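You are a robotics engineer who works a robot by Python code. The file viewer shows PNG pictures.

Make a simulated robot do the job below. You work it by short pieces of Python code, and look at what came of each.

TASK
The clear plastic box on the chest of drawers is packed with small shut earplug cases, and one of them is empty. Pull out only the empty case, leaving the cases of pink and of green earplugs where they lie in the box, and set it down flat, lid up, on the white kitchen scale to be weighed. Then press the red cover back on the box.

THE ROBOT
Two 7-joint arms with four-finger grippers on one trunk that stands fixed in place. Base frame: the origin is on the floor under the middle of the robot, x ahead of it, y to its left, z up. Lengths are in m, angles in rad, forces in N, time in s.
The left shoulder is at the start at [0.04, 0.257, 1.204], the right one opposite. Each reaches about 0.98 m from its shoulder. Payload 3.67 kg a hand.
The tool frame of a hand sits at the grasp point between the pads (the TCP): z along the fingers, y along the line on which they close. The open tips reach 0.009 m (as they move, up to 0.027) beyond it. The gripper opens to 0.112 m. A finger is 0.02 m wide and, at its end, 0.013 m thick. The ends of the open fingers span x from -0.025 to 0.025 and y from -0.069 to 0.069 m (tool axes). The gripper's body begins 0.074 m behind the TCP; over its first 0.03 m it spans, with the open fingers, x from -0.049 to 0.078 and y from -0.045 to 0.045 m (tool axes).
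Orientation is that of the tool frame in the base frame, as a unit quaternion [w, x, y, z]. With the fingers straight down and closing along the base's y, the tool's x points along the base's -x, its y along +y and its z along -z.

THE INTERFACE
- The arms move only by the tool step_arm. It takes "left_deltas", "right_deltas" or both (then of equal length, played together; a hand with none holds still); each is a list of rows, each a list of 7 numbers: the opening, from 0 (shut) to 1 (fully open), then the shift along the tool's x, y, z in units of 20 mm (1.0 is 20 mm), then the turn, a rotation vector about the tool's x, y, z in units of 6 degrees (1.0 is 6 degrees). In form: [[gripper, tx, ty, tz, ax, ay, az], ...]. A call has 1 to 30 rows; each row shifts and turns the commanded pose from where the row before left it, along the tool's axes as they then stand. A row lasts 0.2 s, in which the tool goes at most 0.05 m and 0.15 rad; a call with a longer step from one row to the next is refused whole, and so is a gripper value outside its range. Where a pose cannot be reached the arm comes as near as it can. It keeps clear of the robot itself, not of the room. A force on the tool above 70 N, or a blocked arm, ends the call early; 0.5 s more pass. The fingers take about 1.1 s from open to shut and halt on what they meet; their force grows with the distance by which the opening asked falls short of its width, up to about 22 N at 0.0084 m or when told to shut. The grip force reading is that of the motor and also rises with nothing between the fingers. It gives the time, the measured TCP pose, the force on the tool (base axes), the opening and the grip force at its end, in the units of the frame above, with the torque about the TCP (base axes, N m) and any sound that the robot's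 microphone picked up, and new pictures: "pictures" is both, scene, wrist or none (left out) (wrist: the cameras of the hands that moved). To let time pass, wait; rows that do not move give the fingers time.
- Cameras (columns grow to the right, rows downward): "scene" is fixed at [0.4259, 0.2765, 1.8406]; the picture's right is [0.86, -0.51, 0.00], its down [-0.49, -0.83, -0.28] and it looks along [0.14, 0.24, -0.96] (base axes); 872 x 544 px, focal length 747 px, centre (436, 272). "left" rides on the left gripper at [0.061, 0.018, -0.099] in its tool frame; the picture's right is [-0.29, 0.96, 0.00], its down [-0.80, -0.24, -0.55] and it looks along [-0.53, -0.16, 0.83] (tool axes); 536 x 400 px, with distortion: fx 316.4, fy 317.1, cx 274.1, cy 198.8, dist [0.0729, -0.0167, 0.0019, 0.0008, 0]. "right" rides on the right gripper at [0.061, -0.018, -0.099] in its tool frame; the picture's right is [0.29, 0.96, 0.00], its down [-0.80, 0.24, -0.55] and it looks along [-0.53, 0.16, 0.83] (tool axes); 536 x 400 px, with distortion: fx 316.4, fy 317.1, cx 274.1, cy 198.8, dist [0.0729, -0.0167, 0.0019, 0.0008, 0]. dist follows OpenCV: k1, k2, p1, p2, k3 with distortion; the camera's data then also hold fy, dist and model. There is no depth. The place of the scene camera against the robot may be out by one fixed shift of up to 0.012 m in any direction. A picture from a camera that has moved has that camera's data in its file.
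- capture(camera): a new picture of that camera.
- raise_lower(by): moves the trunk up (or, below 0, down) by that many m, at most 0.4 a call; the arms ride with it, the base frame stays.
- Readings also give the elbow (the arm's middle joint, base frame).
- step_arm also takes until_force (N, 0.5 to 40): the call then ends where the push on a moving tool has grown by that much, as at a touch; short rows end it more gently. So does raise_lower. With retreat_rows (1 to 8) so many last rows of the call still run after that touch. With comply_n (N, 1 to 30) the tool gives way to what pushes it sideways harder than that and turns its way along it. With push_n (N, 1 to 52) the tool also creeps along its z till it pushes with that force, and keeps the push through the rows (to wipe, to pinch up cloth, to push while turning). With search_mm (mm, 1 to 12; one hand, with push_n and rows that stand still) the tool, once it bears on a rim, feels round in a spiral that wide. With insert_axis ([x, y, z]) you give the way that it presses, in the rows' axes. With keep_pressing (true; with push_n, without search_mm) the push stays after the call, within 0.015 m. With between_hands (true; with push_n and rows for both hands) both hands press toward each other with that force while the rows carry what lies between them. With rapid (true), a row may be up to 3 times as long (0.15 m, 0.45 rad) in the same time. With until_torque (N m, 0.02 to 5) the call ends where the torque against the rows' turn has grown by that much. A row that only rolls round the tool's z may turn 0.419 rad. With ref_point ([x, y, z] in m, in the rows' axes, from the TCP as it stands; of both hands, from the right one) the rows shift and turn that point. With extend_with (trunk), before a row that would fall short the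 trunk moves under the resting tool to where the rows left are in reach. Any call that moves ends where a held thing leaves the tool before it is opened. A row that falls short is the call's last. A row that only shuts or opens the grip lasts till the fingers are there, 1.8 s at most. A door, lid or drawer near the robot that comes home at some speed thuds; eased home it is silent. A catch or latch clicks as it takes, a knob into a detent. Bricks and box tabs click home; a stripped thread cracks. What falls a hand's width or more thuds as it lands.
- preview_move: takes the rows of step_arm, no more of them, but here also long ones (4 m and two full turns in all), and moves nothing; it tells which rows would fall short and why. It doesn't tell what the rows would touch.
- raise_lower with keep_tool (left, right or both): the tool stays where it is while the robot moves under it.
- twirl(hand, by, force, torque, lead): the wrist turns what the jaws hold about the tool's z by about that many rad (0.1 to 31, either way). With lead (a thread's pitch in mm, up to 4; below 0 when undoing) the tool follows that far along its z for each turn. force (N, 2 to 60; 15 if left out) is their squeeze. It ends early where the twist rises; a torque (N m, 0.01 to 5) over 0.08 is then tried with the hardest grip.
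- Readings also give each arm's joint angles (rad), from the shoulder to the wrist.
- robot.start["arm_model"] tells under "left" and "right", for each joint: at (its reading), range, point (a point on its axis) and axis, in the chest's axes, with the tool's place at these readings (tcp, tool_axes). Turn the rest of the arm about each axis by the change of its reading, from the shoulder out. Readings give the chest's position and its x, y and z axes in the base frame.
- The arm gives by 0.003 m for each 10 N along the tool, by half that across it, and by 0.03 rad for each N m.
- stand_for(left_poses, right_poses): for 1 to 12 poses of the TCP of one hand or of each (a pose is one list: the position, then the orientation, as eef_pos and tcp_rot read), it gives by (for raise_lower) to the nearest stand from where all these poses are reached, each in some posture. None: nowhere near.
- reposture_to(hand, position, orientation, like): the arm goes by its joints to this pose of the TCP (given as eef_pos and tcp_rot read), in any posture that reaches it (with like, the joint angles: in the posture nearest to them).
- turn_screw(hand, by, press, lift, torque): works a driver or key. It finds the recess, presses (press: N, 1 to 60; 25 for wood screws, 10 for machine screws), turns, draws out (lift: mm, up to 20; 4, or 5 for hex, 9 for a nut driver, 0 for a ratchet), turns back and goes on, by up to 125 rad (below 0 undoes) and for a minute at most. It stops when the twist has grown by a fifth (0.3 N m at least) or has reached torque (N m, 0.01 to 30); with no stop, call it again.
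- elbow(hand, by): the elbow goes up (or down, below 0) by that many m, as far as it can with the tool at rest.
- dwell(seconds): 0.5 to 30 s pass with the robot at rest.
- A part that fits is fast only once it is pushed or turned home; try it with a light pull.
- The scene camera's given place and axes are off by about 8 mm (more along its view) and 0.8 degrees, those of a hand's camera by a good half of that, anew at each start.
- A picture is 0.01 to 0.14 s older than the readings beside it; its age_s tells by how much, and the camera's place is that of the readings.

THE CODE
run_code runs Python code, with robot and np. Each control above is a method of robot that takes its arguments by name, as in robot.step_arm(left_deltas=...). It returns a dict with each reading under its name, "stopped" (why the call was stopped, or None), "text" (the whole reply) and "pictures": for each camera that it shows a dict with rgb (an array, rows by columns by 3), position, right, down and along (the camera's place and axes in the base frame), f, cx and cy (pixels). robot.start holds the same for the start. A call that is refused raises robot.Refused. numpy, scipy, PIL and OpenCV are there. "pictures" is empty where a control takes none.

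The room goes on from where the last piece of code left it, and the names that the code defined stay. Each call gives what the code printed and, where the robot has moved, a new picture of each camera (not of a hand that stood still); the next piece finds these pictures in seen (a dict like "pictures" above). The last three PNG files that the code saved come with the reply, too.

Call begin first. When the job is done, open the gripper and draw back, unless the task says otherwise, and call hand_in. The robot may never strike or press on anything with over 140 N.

Request:
begin()

```text
The code runs in /workdir/runs/start0.
clock: 0.0
left_eef_pos: [0.4435, 0.4611, 1.0967]
left_tcp_rot: [-0.002, 0.0, 1.0, 0.0]
left_wrist_force: [1.0, -0.1, 0.2]
left_torque: [-0.01, 0.02, -0.01]
left_opening: 0.112
left_grip_force: 0.0
left_joint angles: [0.501, 1.408, -0.133, 2.002, 1.592, -1.967, 0.487]
left_elbow: [0.097, 0.601, 1.1678]
right_eef_pos: [0.4288, 0.0083, 1.1411]
right_tcp_rot: [-0.001, 0.0, 1.0, 0.0]
right_wrist_force: [0.2, -0.1, 0.2]
right_torque: [-0.03, 0.0, 0.01]
right_opening: 0.1121
right_grip_force: 0.0
right_joint angles: [1.791, 0.452, -1.398, 1.895, -1.297, 1.756, -1.655]
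right_elbow: [0.3602, -0.3807, 1.2791]
trunk travel left (down, up): [-0.325, 0.189]
chest position: [0.0044, 0.0024, 1.2028]
chest axes: [[1.0, 0.0002, -0.0039], [-0.0002, 1.0, -0.0018], [0.0039, 0.0018, 1.0]]
at 0 s; pictures: scene, right, left
```

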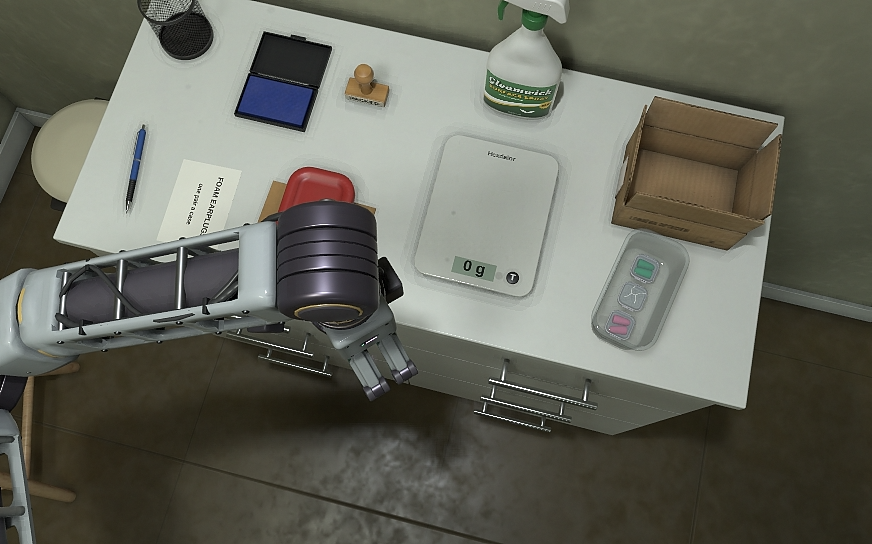

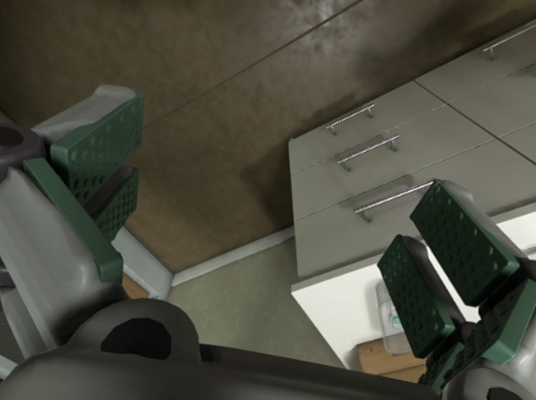

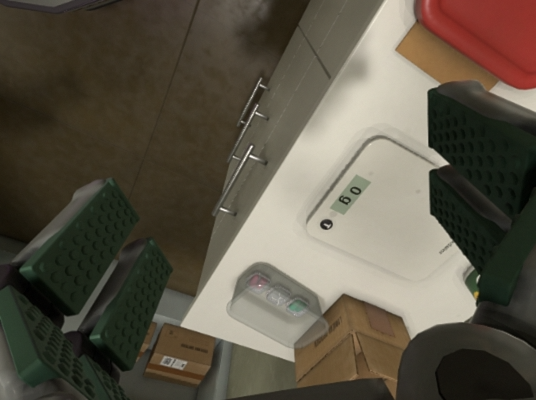

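```python
import numpy as np, cv2
from PIL import Image
st=robot.start
print(st.keys())
for k,v in st['pictures'].items():
    print(k,{a:(b if a!='rgb' else b.shape) for a,b in v.items()})
print(st['arm_model'])
def crop(img,box,s,name):
    im=Image.fromarray(img).crop(box); im=im.resize((im.width*s,im.height*s),Image.LANCZOS); im.save(name)
crop(st['pictures']['scene']['rgb'],(570,210,720,370),6,'a.png')
crop(st['pictures']['left']['rgb'],(200,240,350,370),6,'b.png')
```

```text
dict_keys(['stopped', 'text', 'clock', 'left_eef_pos', 'left_tcp_rot', 'left_wrist_force', 'left_torque', 'left_opening', 'left_grip_force', 'left_joint angles', 'left_elbow', 'right_eef_pos', 'right_tcp_rot', 'right_wrist_force', 'right_torque', 'right_opening', 'right_grip_force', 'right_joint angles', 'right_elbow', 'trunk travel left (down, up)', 'chest position', 'chest axes', 'pictures', 'arm_model'])
scene {'position': array([0.4259, 0.2765, 1.8406]), 'right': array([ 0.8621, -0.5068,  0.    ]), 'down': array([-0.4863, -0.8272, -0.2816]), 'along': array([ 0.1427,  0.2428, -0.9595]), 'f': 747.3, 'cx': 436.0, 'cy': 272.0, 'age_s': 0.091, 'rgb': (544, 872, 3)}
right {'position': array([ 0.3693, -0.0108,  1.2391]), 'right': array([-0.2878,  0.9577, -0.    ]), 'down': array([0.7986, 0.24  , 0.5519]), 'along': array([ 0.5286,  0.1588, -0.8339]), 'f': 316.4, 'cx': 274.1, 'cy': 198.8, 'fy': 317.1, 'dist': array([ 0.0729, -0.0167,  0.0019,  0.0008,  0.    ]), 'model': 'radial', 'age_s': 0.04, 'rgb': (400, 536, 3)}
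left {'position': array([0.3804, 0.4794, 1.1966]), 'right': array([ 0.288 ,  0.9576, -0.0013]), 'down': array([ 0.7981, -0.2393,  0.553 ]), 'along': array([ 0.5293, -0.1604, -0.8332]), 'f': 316.4, 'cx': 274.1, 'cy': 198.8, 'fy': 317.1, 'dist': array([ 0.0729, -0.0167,  0.0019,  0.0008,  0.    ]), 'model': 'radial', 'age_s': 0.049, 'rgb': (400, 536, 3)}
{'left': {'at': [0.50073, 1.40848, -0.13212, 2.00154, 1.59226, -1.96716, 0.48607], 'range': [[-1.15192, 2.96706], [-0.40143, 2.56563], [-2.56563, 2.56563], [0.03491, 2.51327], [-2.86234, 2.86234], [-2.00713, 2.00713], [-3.00197, 3.00197]], 'point': [[0.0353, 0.1789, 0.0014], [0.0353, 0.2543, 0.0015], [0.0435, 0.3584, -0.0132], [0.0928, 0.6006, -0.0358], [0.2116, 0.574, 0.015], [0.4325, 0.4566, 0.121], [0.4329, 0.4568, 0.066]], 'axis': [[0.0, -1.0, -0.0018], [0.8754, -0.0009, 0.4834], [-0.0781, -0.9871, 0.1397], [0.3575, -0.1585, -0.9203], [-0.813, 0.4321, -0.3903], [-0.4671, -0.8842, -0.0058], [-0.0067, -0.003, 1.0]], 'slides': [False, False, False, False, False, False, False], 'tcp': [0.434, 0.4573, -0.1005], 'tool_axes': [[-1.0, -0.0001, -0.0067], [-0.0001, 1.0, 0.003], [0.0067, 0.003, -1.0]]}, 'right': {'at': [1.79071, 0.45169, -1.39836, 1.8956, -1.29608, 1.7558, -1.6551], 'range': [[-1.15192, 2.96706], [-0.40143, 2.56563], [-2.56563, 2.56563], [0.03491, 2.51327], [-2.86234, 2.86234], [-2.00713, 2.00713], [-3.00197, 3.00197]], 'point': [[0.0353, -0.1833, 0.0007], [0.0353, -0.2587, 0.0006], [0.1278, -0.3048, 0.0216], [0.3559, -0.3836, 0.0791], [0.3972, -0.2627, 0.1118], [0.4193, 0.0032, 0.1626], [0.4197, 0.0034, 0.1076]], 'axis': [[0.0, -1.0, -0.0018], [0.222, 0.0018, -0.975], [0.8772, -0.4369, 0.1989], [-0.2917, -0.1561, 0.9437], [0.0814, 0.979, 0.1871], [-0.9964, 0.0841, -0.0067], [0.0069, 0.0026, -1.0]], 'slides': [False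, False, False, False, False, False, False], 'tcp': [0.4208, 0.0038, -0.0589], 'tool_axes': [[-1.0, -0.0001, -0.0069], [-0.0001, 1.0, 0.0026], [0.0069, 0.0026, -1.0]]}}
at 0 s; pictures: a.png, b.png
```

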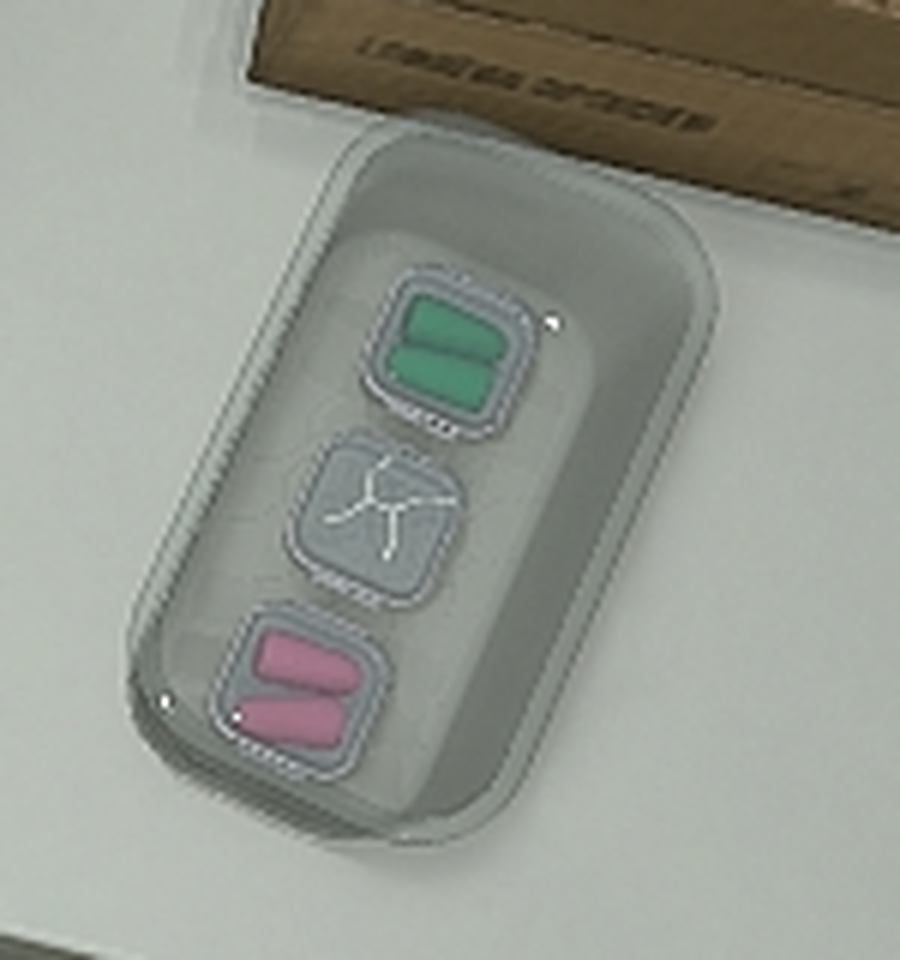

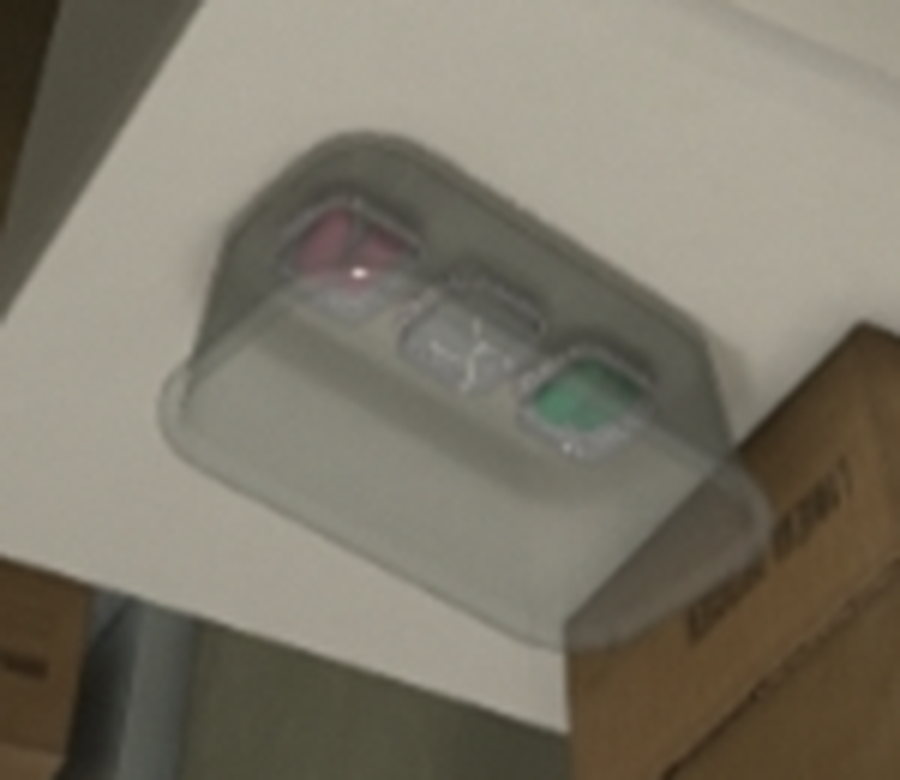

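```python
from scipy.spatial.transform import Rotation as Rot
def ray(p,u,v):
    if 'dist' in p:
        K=np.array([[p['f'],0,p['cx']],[0,p.get('fy',p['f']),p['cy']],[0,0,1]])
        x,y=cv2.undistortPoints(np.array([[[u,v]]],float),K,np.array(p['dist'],float))[0,0]
    else:
        x=(u-p['cx'])/p['f']; y=(v-p['cy'])/p['f']
    d=x*np.array(p['right'])+y*np.array(p['down'])+np.array(p['along'])
    return np.array(p['position'],float),d/np.linalg.norm(d)
def onz(p,u,v,z):
    o,d=ray(p,u,v); return o+d*(z-o[2])/d[2]
def tri(*obs):
    A=np.zeros((3,3));b=np.zeros(3);rs=[]
    for p,u,v in obs:
        o,d=ray(p,u,v);M=np.eye(3)-np.outer(d,d);A+=M;b+=M@o;rs.append((M,o))
    X=np.linalg.solve(A,b)
    return X,[round(float(np.linalg.norm(M@(X-o))),4) for M,o in rs]
def proj(p,X):
    X=np.atleast_2d(np.array(X,float))-p['position']
    c=np.stack([X@p['right'],X@p['down'],X@p['along']],1)
    K=np.array([[p['f'],0,p['cx']],[0,p.get('fy',p['f']),p['cy']],[0,0,1]])
    return cv2.projectPoints(c,np.zeros(3),np.zeros(3),K,np.array(p.get('dist',np.zeros(5)),float))[0][:,0]
np.set_printoptions(precision=4,suppress=True)
S=st['pictures']['scene'];L=st['pictures']['left'];Rr=st['pictures']['right']
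S0,L0=S,L
print('pink',tri((S,620.5,324.5),(L,257.5,281)))
print('empty',tri((S,633,295),(L,278,297)))
print('green',tri((S,645,268.5),(L,297,306)))
print('T',tri((S,513,278),(L,326.5,225)))
print('0g',tri((S,473,267),(L,350,194)))
print('corner',tri((S,746,408),(L,181,325),(Rr,291,291)))
crop(S['rgb'],(230,130,450,300),5,'a.png')
```

```text
pink (array([0.7554, 0.3376, 0.8368]), [0.0001, 0.0001])
empty (array([0.7901, 0.3624, 0.8472]), [0.0, 0.0])
green (array([0.8283, 0.3855, 0.8414]), [0.0004, 0.0004])
T (array([0.661 , 0.4678, 0.8511]), [0.0022, 0.0022])
0g (array([0.6213, 0.5082, 0.8499]), [0.0008, 0.0008])
corner (array([0.8367, 0.1599, 0.8225]), [0.0042, 0.0023, 0.0063])
at 0 s; pictures: a.png
```

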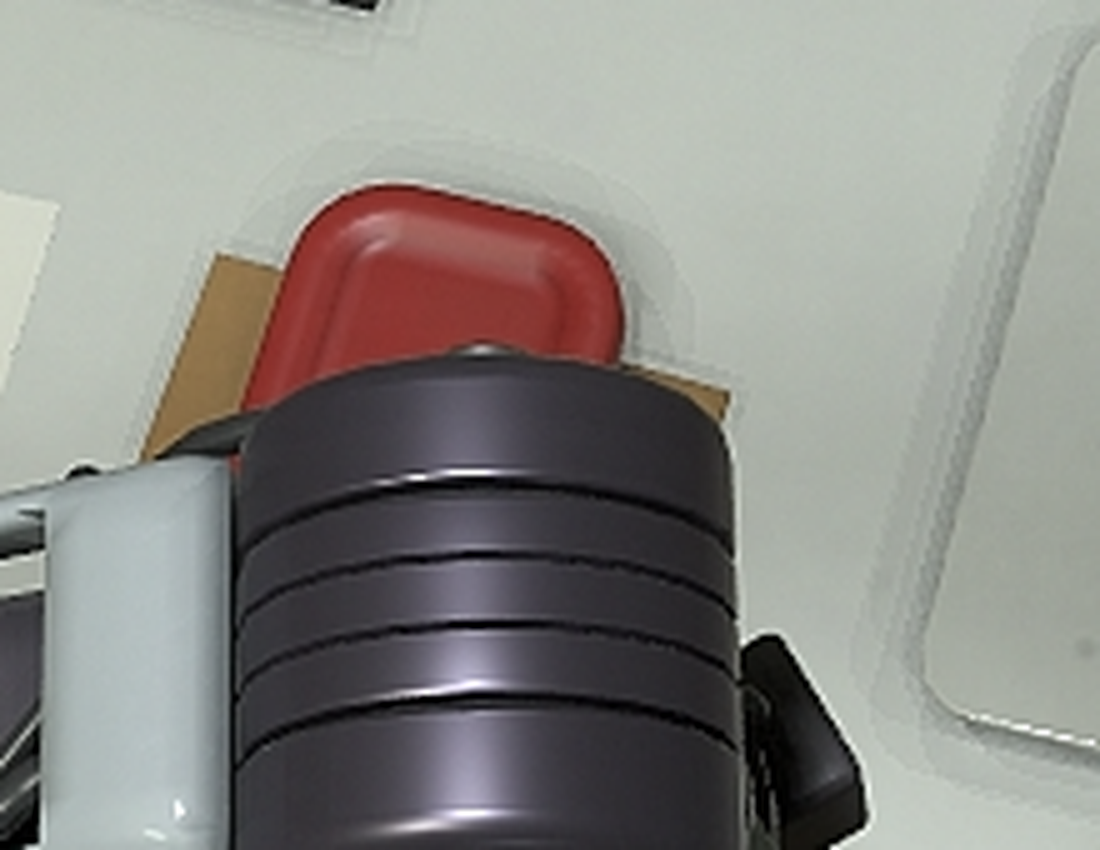

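```python
zt=0.83
for n,(u,v) in dict(fl=(54,238),fr=(746,408),br=(785,117),sc1=(445,133),sc2=(560,155),sc3=(532,298),sc4=(412,272),cover=(318,185),cbl=(611,222),cbr=(728,250),spray=(521,100),stamp=(367,95)).items():
    print(n,onz(S,u,v,zt))
def Rdown(yaw,tilt=0,tiltaxis=None):
    # yaw: direction (base) of the tool's -x ; 
    R=Rot.from_euler('z',yaw,degrees=True)*Rot.from_quat([0,1,0,0])*Rot.from_euler('y',tilt,degrees=True)
    return R
def q(R):
    x=R.as_quat(); return [float(x[3]),float(x[0]),float(x[1]),float(x[2])]
def fromq(a): return Rot.from_quat([a[1],a[2],a[3],a[0]])
print(Rdown(33,-10).as_matrix())
for tilt in (0,-5,-10,-15,-20):
  for yaw in (33,213):
    t=tilt if yaw==33 else -tilt
    try:
        r=robot.stand_for(left_poses=[[0.79,0.362,0.845]+q(Rdown(yaw,t))])
        print(yaw,t,r['text'])
    except Exception as e: print(e)
```

```text
fl [0.1314 0.8524 0.83  ]
fr [0.8377 0.1585 0.83  ]
br [1.1506 0.4758 0.83  ]
sc1 [0.6972 0.7116 0.83  ]
sc2 [0.8254 0.5947 0.83  ]
sc3 [0.6725 0.4318 0.83  ]
sc4 [0.547  0.5494 0.83  ]
cover [0.4948 0.7336 0.83  ]
cbl [0.8311 0.4693 0.83  ]
cbr [0.9506 0.3499 0.83  ]
spray [0.8243 0.7007 0.83  ]
stamp [0.6277 0.8261 0.83  ]
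[[-0.8259 -0.5446  0.1456]
 [-0.5364  0.8387  0.0946]
 [-0.1736  0.     -0.9848]]
33 0 by: None
213 0 by: None
33 -5 by: None
213 5 by: None
33 -10 by: None
213 10 by: None
33 -15 by: -0.1
213 15 by: -0.1
33 -20 by: -0.1
213 20 by: -0.1
at 0 s; pictures: scene
```

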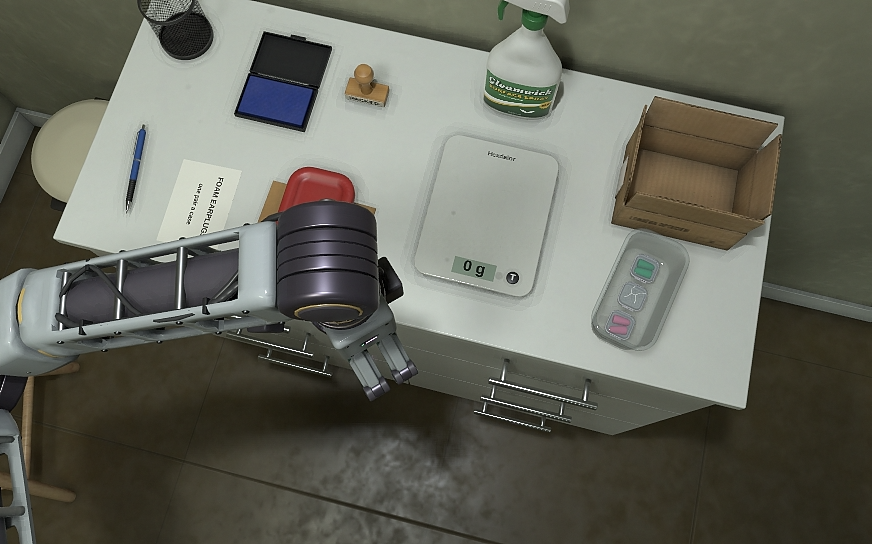

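```python
last=dict(st)
def upd(r):
    global last
    for k,v in r.items():
        last[k]=v
    return r
def pose(h='left'):
    return np.array(last[h+'_eef_pos'],float),fromq(last[h+'_tcp_rot'])
def rows_between(p0,R0,p1,R1,g,step=0.03,ang=0.1,n=None):
    p0=np.array(p0,float);p1=np.array(p1,float)
    rv=(R0.inv()*R1).as_rotvec()
    if n is None: n=max(1,int(np.ceil(np.linalg.norm(p1-p0)/step)),int(np.ceil(np.linalg.norm(rv)/ang)))
    rows=[];R=R0
    for i in range(n):
        d=R.inv().apply((p1-p0)/n)
        rows.append([g]+list(d/0.02)+list(np.degrees(rv/n)/6))
        R=R*Rot.from_rotvec(rv/n)
    return [[float(x) for x in r] for r in rows]
G={'left':1.0,'right':1.0}
def show(r,h='left'):
    p,R=pose(h)
    M=R.as_matrix()
    print('t',r['clock'],'stop',r['stopped'],'p',p,'z',M[:,2],'y',M[:,1],'F',r[h+'_wrist_force'],'T',r[h+'_torque'],'open',r[h+'_opening'],'gf',r[h+'_grip_force'])
    extra=[l for l in r['text'].split('\n') if not l.startswith(('left_','right_','clock','chest','trunk travel'))]
    if extra: print('   ',extra)
def move(p1,R1=None,g=None,h='left',step=0.03,ang=0.1,n=None,**kw):
    p0,R0=pose(h)
    if R1 is None: R1=R0
    if g is None: g=G[h]
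    G[h]=g
    rows=rows_between(p0,R0,p1,R1,g,step,ang,n)
    for i in range(0,len(rows),30):
        r=upd(robot.step_arm(**{h+'_deltas':rows[i:i+30]},**kw))
        if r['stopped']: break
    show(r,h)
    p,R=pose(h)
    print('    err',p-np.array(p1),np.degrees((R*R1.inv()).as_rotvec()))
    return r
def prev(p1,R1=None,h='left'):
    p0,R0=pose(h)
    if R1 is None: R1=R0
    rows=rows_between(p0,R0,p1,R1,G[h],0.04,0.14)
    r=robot.preview_move(**{h+'_deltas':rows[:30]})
    print(len(rows),r['text'])
    return r
prev([0.70,0.30,1.05],Rdown(33,-10))
```

```text
8 every row is in reach
at 0 s; pictures: scene
```

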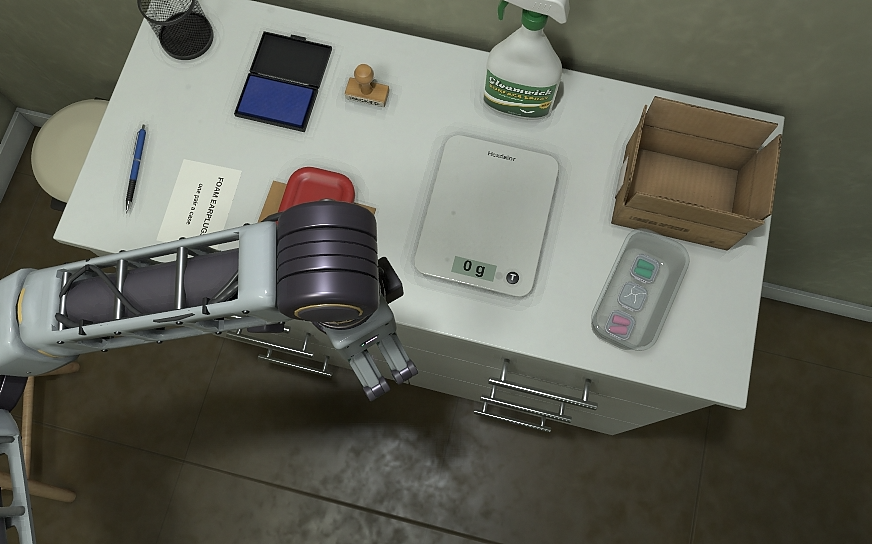

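```python
r=move([0.70,0.30,1.05],Rdown(33,-5))
print(last['left_elbow'],last['left_joint angles'],last['chest position'])
```

```text
t 2.8 stop None p [0.6977 0.2998 1.0506] z [ 0.0702  0.0518 -0.9962] y [-0.5399  0.8417  0.0057] F [-0.4, 0.9, 0.9] T [0.02, 0.0, 0.0] open 0.112 gf 0.1
    ["left joints allow a turn about the tool's z of: [4.014, -1.92]"]
    err [-0.0023 -0.0002  0.0006] [ 0.2714  0.1843 -0.3231]
[0.3284, 0.4523, 1.164] [1.368, 0.672, -1.063, 1.283, 1.215, -1.843, 1.073] [0.0064, 0.001, 1.2049]
at 3 s; pictures: scene, left
```

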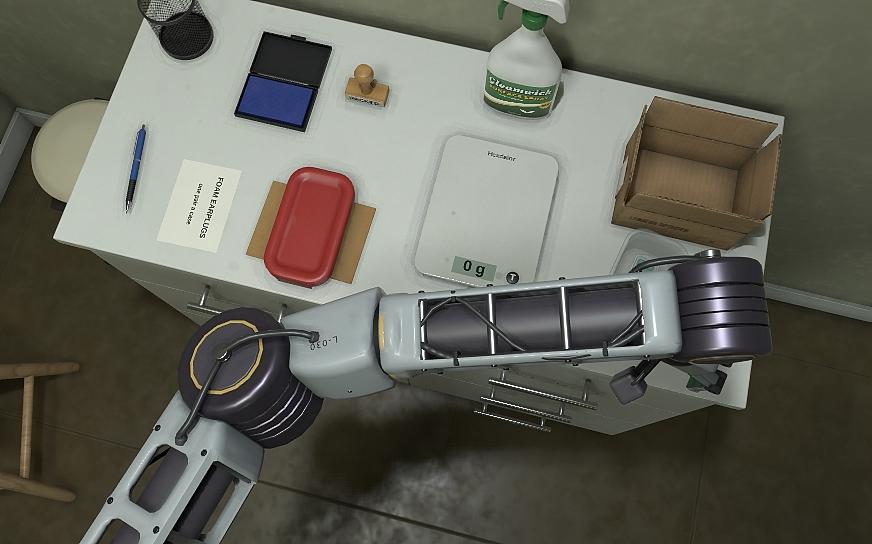

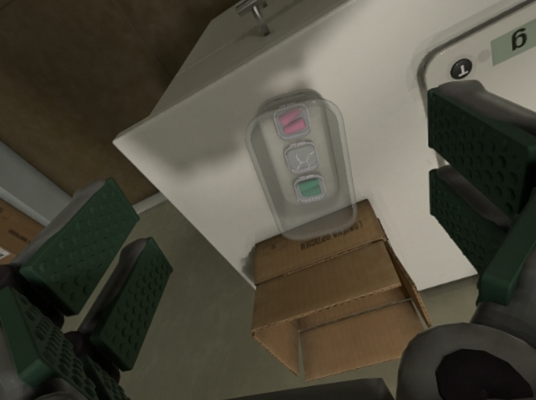

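```python
S1=seen['scene'];L1=seen['left']
def cropb(img,box,s,name,gain=1.0):
    a=np.clip(img.astype(float)*gain,0,255).astype(np.uint8)
    im=Image.fromarray(a).crop(box); im=im.resize((im.width*s,im.height*s),Image.BICUBIC); im.save(name)
cropb(S1['rgb'],(235,150,395,300),6,'a.png')
cropb(L1['rgb'],(225,80,385,250),6,'b.png',1.6)
print({k:v for k,v in L1.items() if k!='rgb'})
```

```text
{'position': array([0.6305, 0.2756, 1.1449]), 'right': array([-0.2769,  0.9605,  0.0289]), 'down': array([0.759 , 0.2001, 0.6196]), 'along': array([ 0.5893,  0.1935, -0.7845]), 'f': 316.4, 'cx': 274.1, 'cy': 198.8, 'fy': 317.1, 'dist': array([ 0.0729, -0.0167,  0.0019,  0.0008,  0.    ]), 'model': 'radial', 'age_s': 0.029}
at 3 s; pictures: a.png, b.png
```

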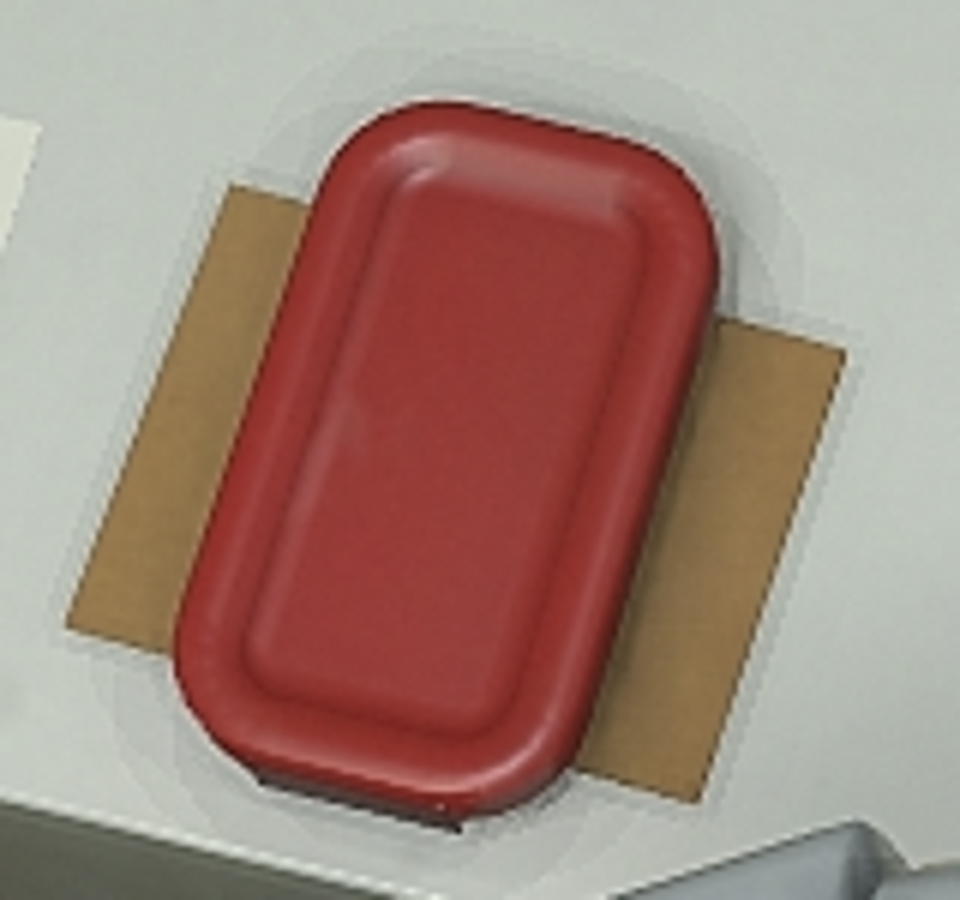

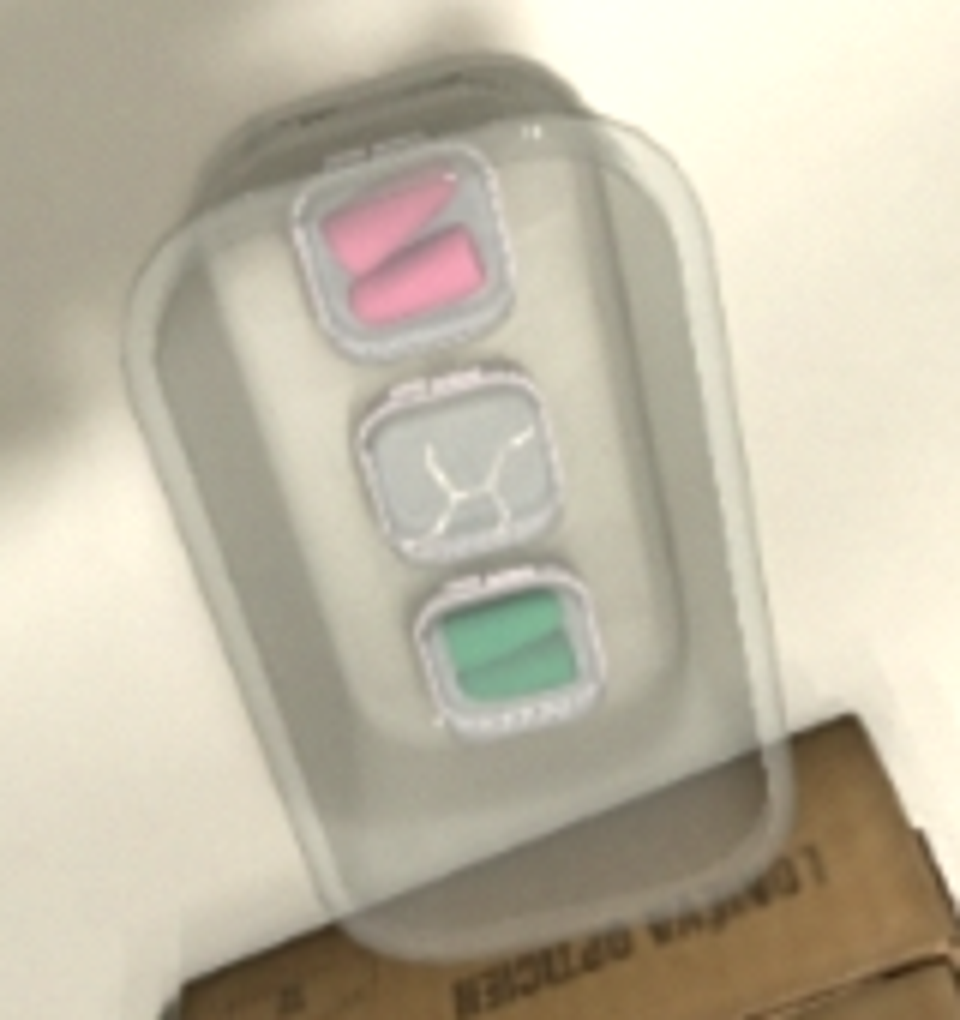

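```python
views={}
def snap(name,h='left'):
    r=robot.capture(camera=h); 
    p=dict(r['pictures'][h]); 
    if h+'_eef_pos' in r: upd(r)
    p['tp'],p['tR']=pose(h); views[name]=p
    return p
L1=dict(L1);L1['tp'],L1['tR']=pose();views['L1']=L1
L0=dict(L0);L0['tp'],L0['tR']=np.array(st['left_eef_pos']),fromq(st['left_tcp_rot']);views['L0']=L0
r=move([0.70,0.30,0.99],Rdown(33,-5))
snap('L2')
r=upd(robot.raise_lower(by=-0.10,keep_tool='left'));show(r)
print(last['left_elbow'],last['left_joint angles'],last['chest position'])
for t in (-4,-6,-8,-10,-12):
    print(t);prev([0.79,0.362,0.845],Rdown(33,t))
```

```text
t 4.6 stop None p [0.6997 0.3011 0.9902] z [ 0.081   0.043  -0.9958] y [-0.5484  0.8362 -0.0085] F [-0.2, -1.0, -0.3] T [0.02, 0.01, 0.02] open 0.112 gf 0.1
    ["left joints allow a turn about the tool's z of: [4.014, -1.92]"]
    err [-0.0003  0.0011  0.0002] [-0.2782 -0.4665  0.2563]
t 6.8 stop None p [0.6993 0.3008 0.9914] z [ 0.0797  0.0404 -0.996 ] y [-0.5467  0.8373 -0.0098] F [-0.4, -0.6, 0.3] T [-0.01, -0.01, -0.01] open 0.112 gf 0.0
[0.335, 0.45, 1.0797] [1.429, 0.658, -1.051, 1.255, 1.232, -1.887, 1.07] [0.0059, 0.0014, 1.1052]
-4
5 every row is in reach
-6
5 every row is in reach
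-8
5 every row is in reach
-10
5 every row is in reach
-12
5 every row is in reach
at 7 s; pictures: scene, right, left
```

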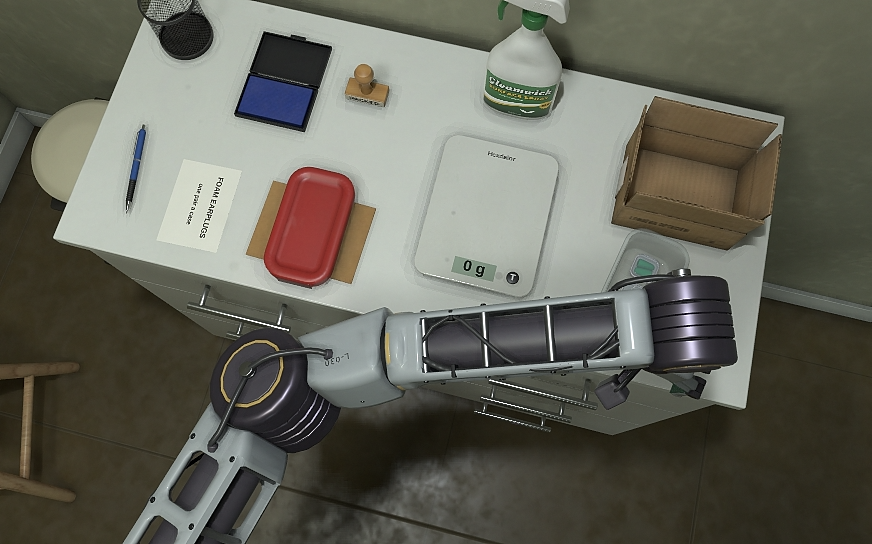

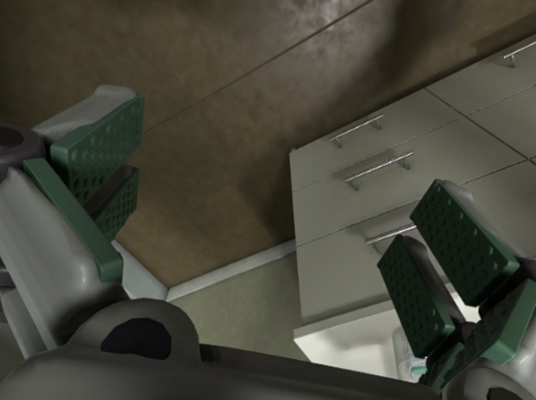

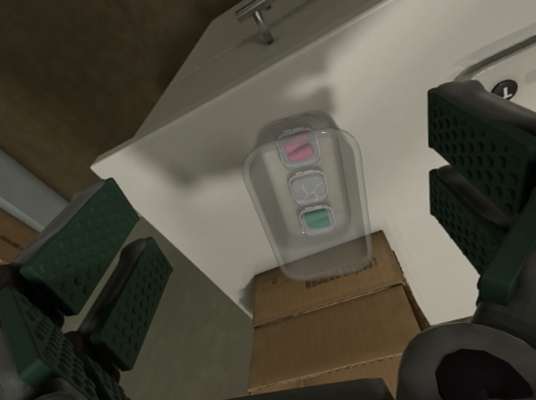

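```python
for t in (0,-1,-2,-3):
    print(t);prev([0.79,0.362,0.845],Rdown(33,t));prev([0.79,0.362,0.92],Rdown(33,t))
snap('L3')
r=move([0.76,0.345,0.98],Rdown(33,-5)); snap('L4')
r=move([0.72,0.40,0.98],Rdown(0,-5)); snap('L5')
r=move([0.76,0.30,0.98],Rdown(70,-3)); snap('L6')
im=np.vstack([np.hstack([views['L3']['rgb'],views['L4']['rgb']]),np.hstack([views['L5']['rgb'],views['L6']['rgb']])])
Image.fromarray(np.clip(im*1.4,0,255).astype(np.uint8)).save('a.png')
```

```text
0
5 left hand would fall short: row 5 (row 5: the arm is stretched; short by 0.007 m and 0.0 rad; no clear posture reaches the last pose from here; it does with the tool turned by [0.279, -0.436, 0.0] rad about the base axes; with extend_with the robot looks for a place from which the rows are in reach)
4 left hand would fall short: row 4 (row 4: the arm is stretched; short by 0.004 m and 0.0 rad; no clear posture reaches the last pose from here; it does with the tool turned by [0.279, -0.436, 0.0] rad about the base axes; with extend_with the robot looks for a place from which the rows are in reach)
-1
5 every row is in reach
4 every row is in reach
-2
5 every row is in reach
4 every row is in reach
-3
5 every row is in reach
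4 every row is in reach
t 7.9 stop None p [0.7602 0.346  0.9779] z [ 0.0654  0.0465 -0.9968] y [-0.5467  0.8373  0.0032] F [0.9, 0.3, 0.9] T [0.01, 0.01, -0.01] open 0.112 gf 0.0
    ["left joints allow a turn about the tool's z of: [3.84, -2.269]"]
    err [ 0.0002  0.001  -0.0021] [-0.0633  0.4381  0.1431]
t 9.5 stop None p [0.721  0.3987 0.9806] z [ 0.0939  0.0001 -0.9956] y [-0.002   1.     -0.0001] F [0.8, 0.0, 1.1] T [-0.02, -0.02, -0.03] open 0.112 gf 0.0
    ["left joints allow a turn about the tool's z of: [3.142, -2.793]"]
    err [ 0.001  -0.0013  0.0006] [-0.005  -0.3872  0.1145]
t 12.4 stop None p [0.7596 0.299  0.9813] z [ 0.0172  0.0486 -0.9987] y [-0.9394  0.3427  0.0005] F [0.4, -0.7, 0.0] T [0.0, 0.0, 0.0] open 0.112 gf 0.0
    ["left joints allow a turn about the tool's z of: [4.538, -1.571]"]
    err [-0.0004 -0.001   0.0013] [-0.0298  0.0416 -0.0434]
at 12 s; pictures: scene, left, a.png
```

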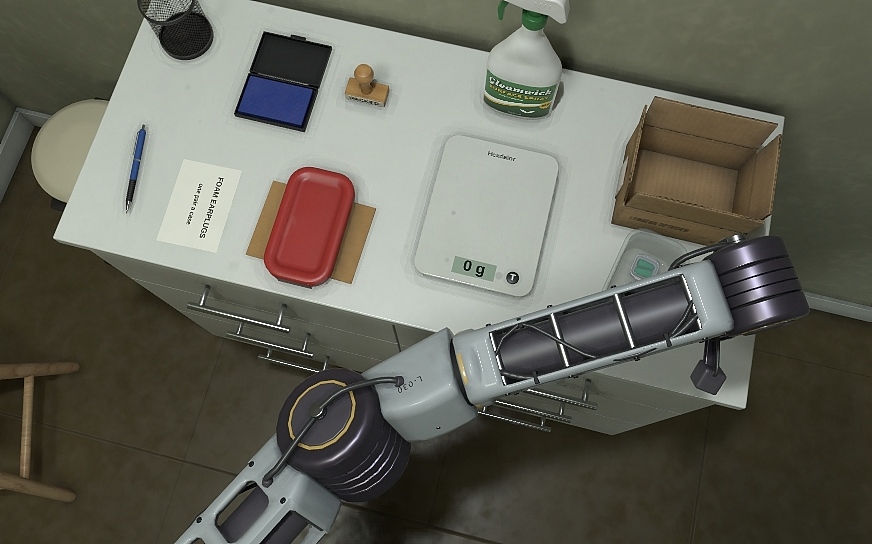

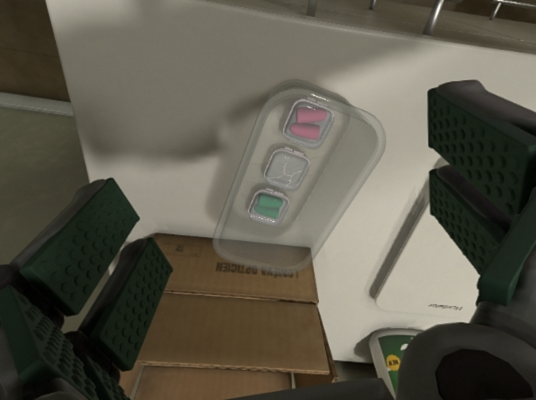

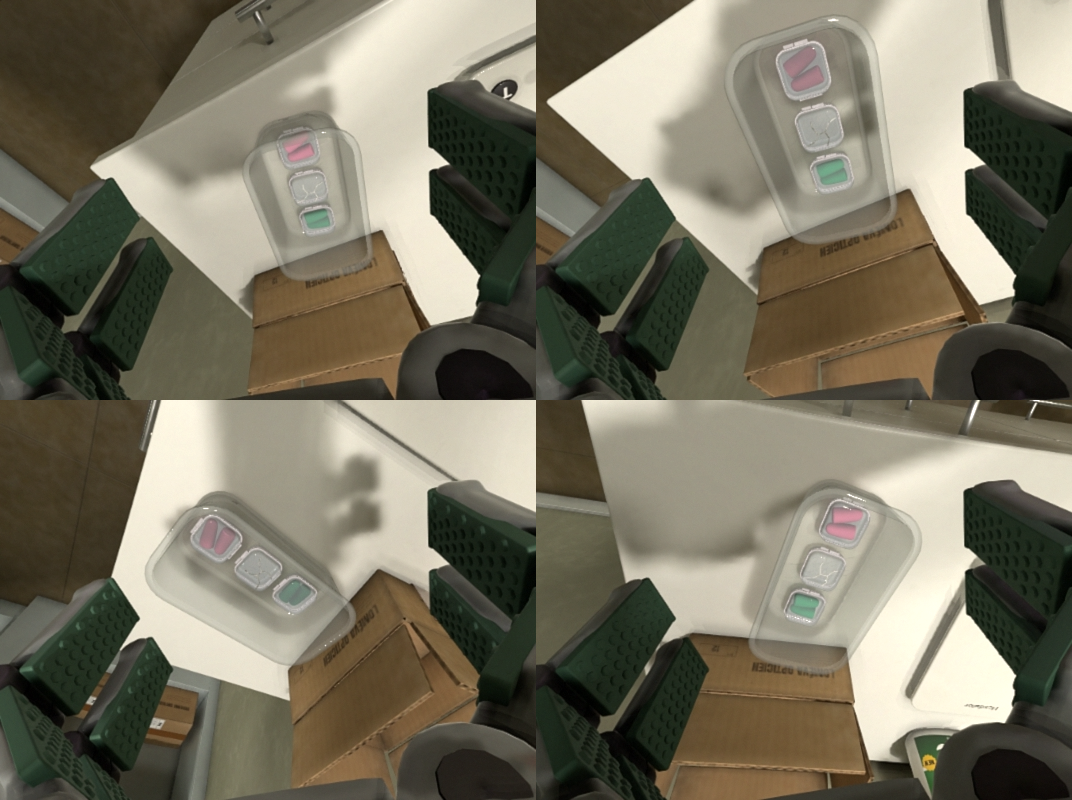

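```python
r=move([0.76,0.33,0.98],Rdown(120,0)); snap('L7')
r=move([0.72,0.38,0.99],Rdown(-35,0)); snap('L8')
def tile(names,X,half=30,s=6,cols=4,gain=1.5,name='a.png'):
    ims=[]
    for n in names:
        p=views[n];u,v=proj(p,X)[0];u0,v0=int(round(u))-half,int(round(v))-half
        a=np.clip(p['rgb'].astype(float)*gain,0,255).astype(np.uint8)
        im=np.array(Image.fromarray(a).crop((u0,v0,u0+2*half,v0+2*half)).resize((2*half*s,2*half*s),Image.BICUBIC))
        cv2.putText(im,f'{n} {u0},{v0}',(3,15),0,0.5,(255,0,0),1)
        ims.append(im); print(n,u0,v0)
    while len(ims)%cols: ims.append(ims[0]*0)
    Image.fromarray(np.vstack([np.hstack(ims[i:i+cols]) for i in range(0,len(ims),cols)])).save(name)
views['S0']=S0
tile(['L1','L3','L4','L5','L6','L7','L8','S0'],[0.79,0.362,0.845],half=30,s=6,cols=4)
im=np.hstack([views['L7']['rgb'],views['L8']['rgb']]);Image.fromarray(np.clip(im*1.4,0,255).astype(np.uint8)).save('b.png')
```

```text
t 15.2 stop None p [0.7598 0.3304 0.9797] z [ 0.0035 -0.002  -1.    ] y [-0.8674 -0.4976 -0.002 ] F [-0.6, -0.9, -0.6] T [-0.01, 0.01, 0.01] open 0.112 gf 0.0
    ["left joints allow a turn about the tool's z of: [5.236, -0.698]"]
    err [-0.0002  0.0004 -0.0003] [-0.1146 -0.1986 -0.1581]
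t 21.3 stop None p [0.7199 0.3795 0.99  ] z [-0.0007  0.0044 -1.    ] y [0.5687 0.8225 0.0032] F [0.0, -0.1, -0.4] T [-0.01, -0.01, 0.04] open 0.112 gf 0.1
    ["left joints allow a turn about the tool's z of: [2.618, -3.316]"]
    err [-0.0001 -0.0005  0.    ] [0.2529 0.0404 0.3398]
L1 272 125
L3 277 157
L4 251 94
L5 224 137
L6 259 135
L7 195 97
L8 297 128
S0 603 266
at 21 s; pictures: scene, left, a.png, b.png
```

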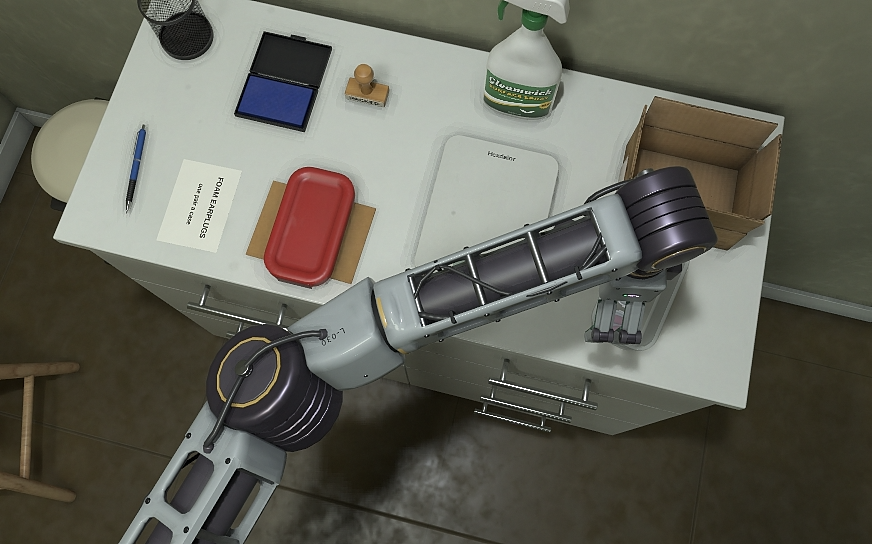

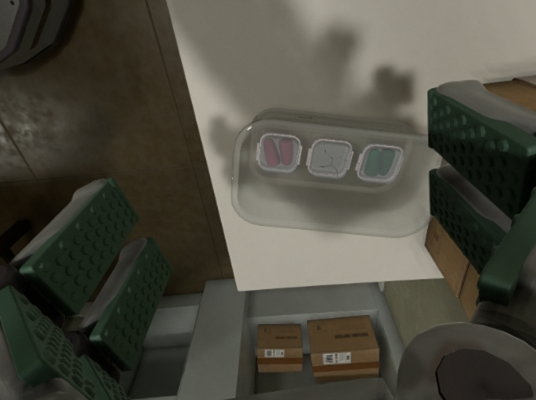

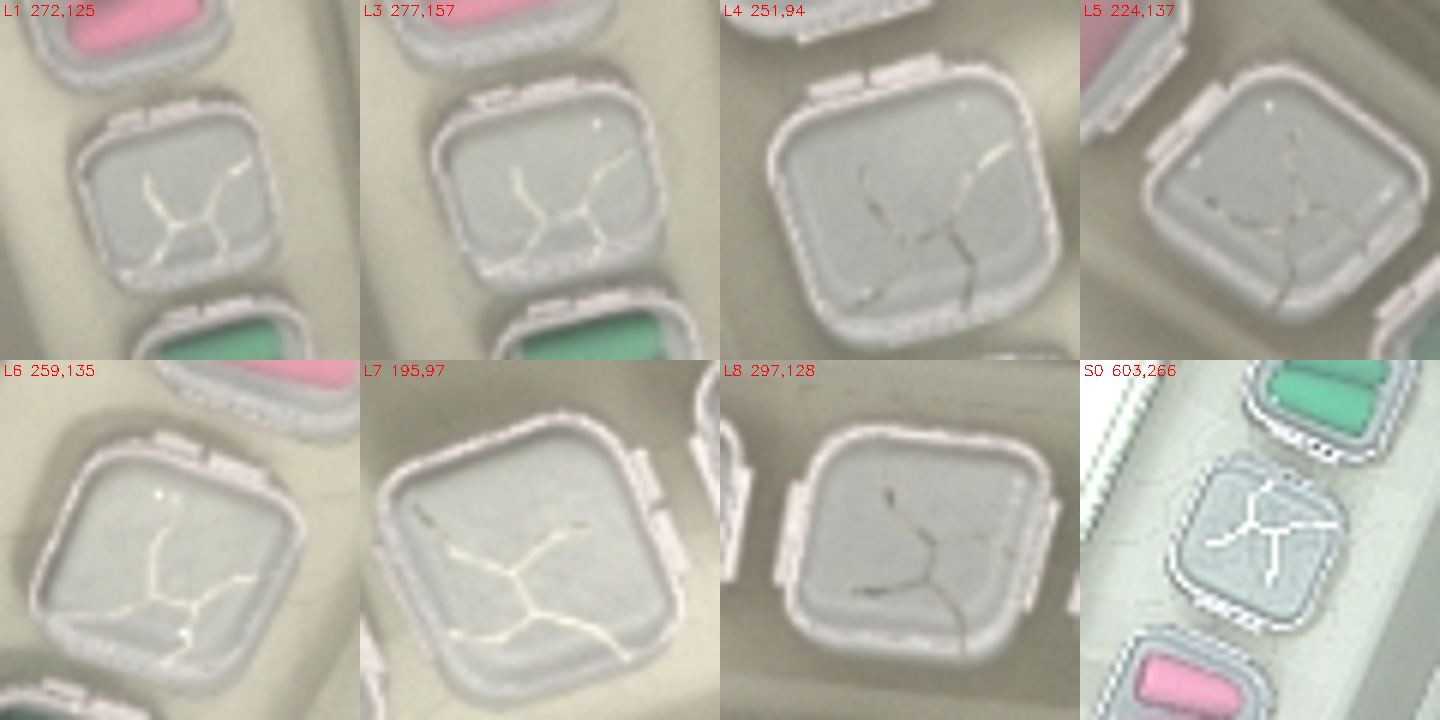

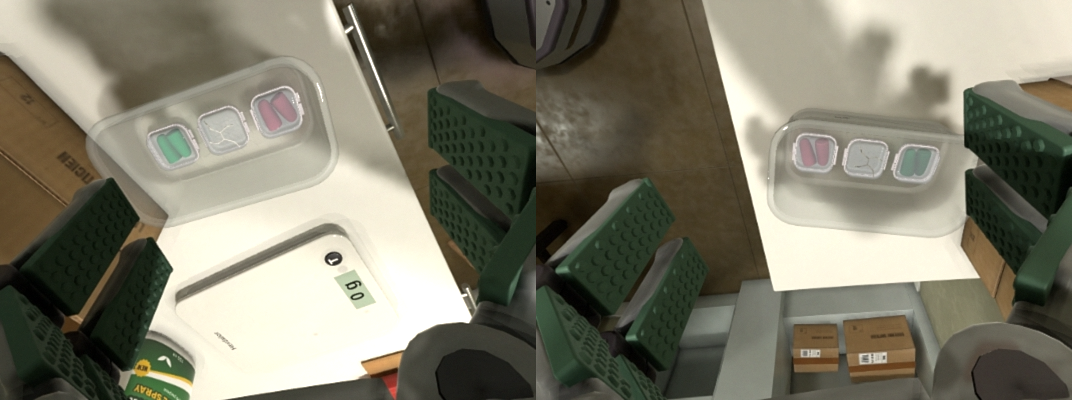

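```python
off=dict(L1=(272,125),L3=(277,157),L4=(251,94),L5=(224,137),L6=(259,135),L7=(195,97),L8=(297,128),S0=(603,266))
A=dict(L1=(176,228),L3=(188,222),L4=(183,242),L5=(202,232),L6=(153,238),L7=(154,213),L8=(207,222),S0=(195,171))
B=dict(L1=(205,221),L3=(223,211),L4=(227,228),L5=(218,207),L6=(194,248),L7=(174,252),L8=(214,185),S0=(172,164))
obs={}
obs['A']={k:(off[k][0]+v[0]/6-.5,off[k][1]+v[1]/6-.5) for k,v in A.items()}
obs['B']={k:(off[k][0]+v[0]/6-.5,off[k][1]+v[1]/6-.5) for k,v in B.items()}
for f in 'AB': print(tri(*[(views[k],*v) for k,v in obs[f].items() if k!='S0']))
tile(['L0','L1','L3','L4','L8','S0'],[0.8367,0.1599,0.8225],half=20,s=6,cols=6,gain=1.2,name='a.png')
tile(['L0','L1','L3','L7','S0'],[0.661,0.4678,0.8511],half=20,s=6,cols=5,gain=1.2,name='b.png')
tile(['L0','L1','L3','L4','L5','S0'],[0.8311,0.4693,0.83],half=20,s=6,cols=6,gain=1.2,name='c.png')
```

```text
(array([0.7937, 0.3628, 0.8529]), [0.0013, 0.0018, 0.0003, 0.0014, 0.0021, 0.0018, 0.0008])
(array([0.7902, 0.3671, 0.8535]), [0.0016, 0.0021, 0.0001, 0.0006, 0.0019, 0.0015, 0.0003])
L0 161 304
L1 92 118
L3 68 144
L4 -10 77
L8 218 267
S0 723 388
L0 305 205
L1 446 41
L3 489 65
L7 318 238
S0 493 256
L0 325 273
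L1 350 176
L3 364 209
L4 356 165
L5 359 144
S0 591 202
at 21 s; pictures: a.png, b.png, c.png
```

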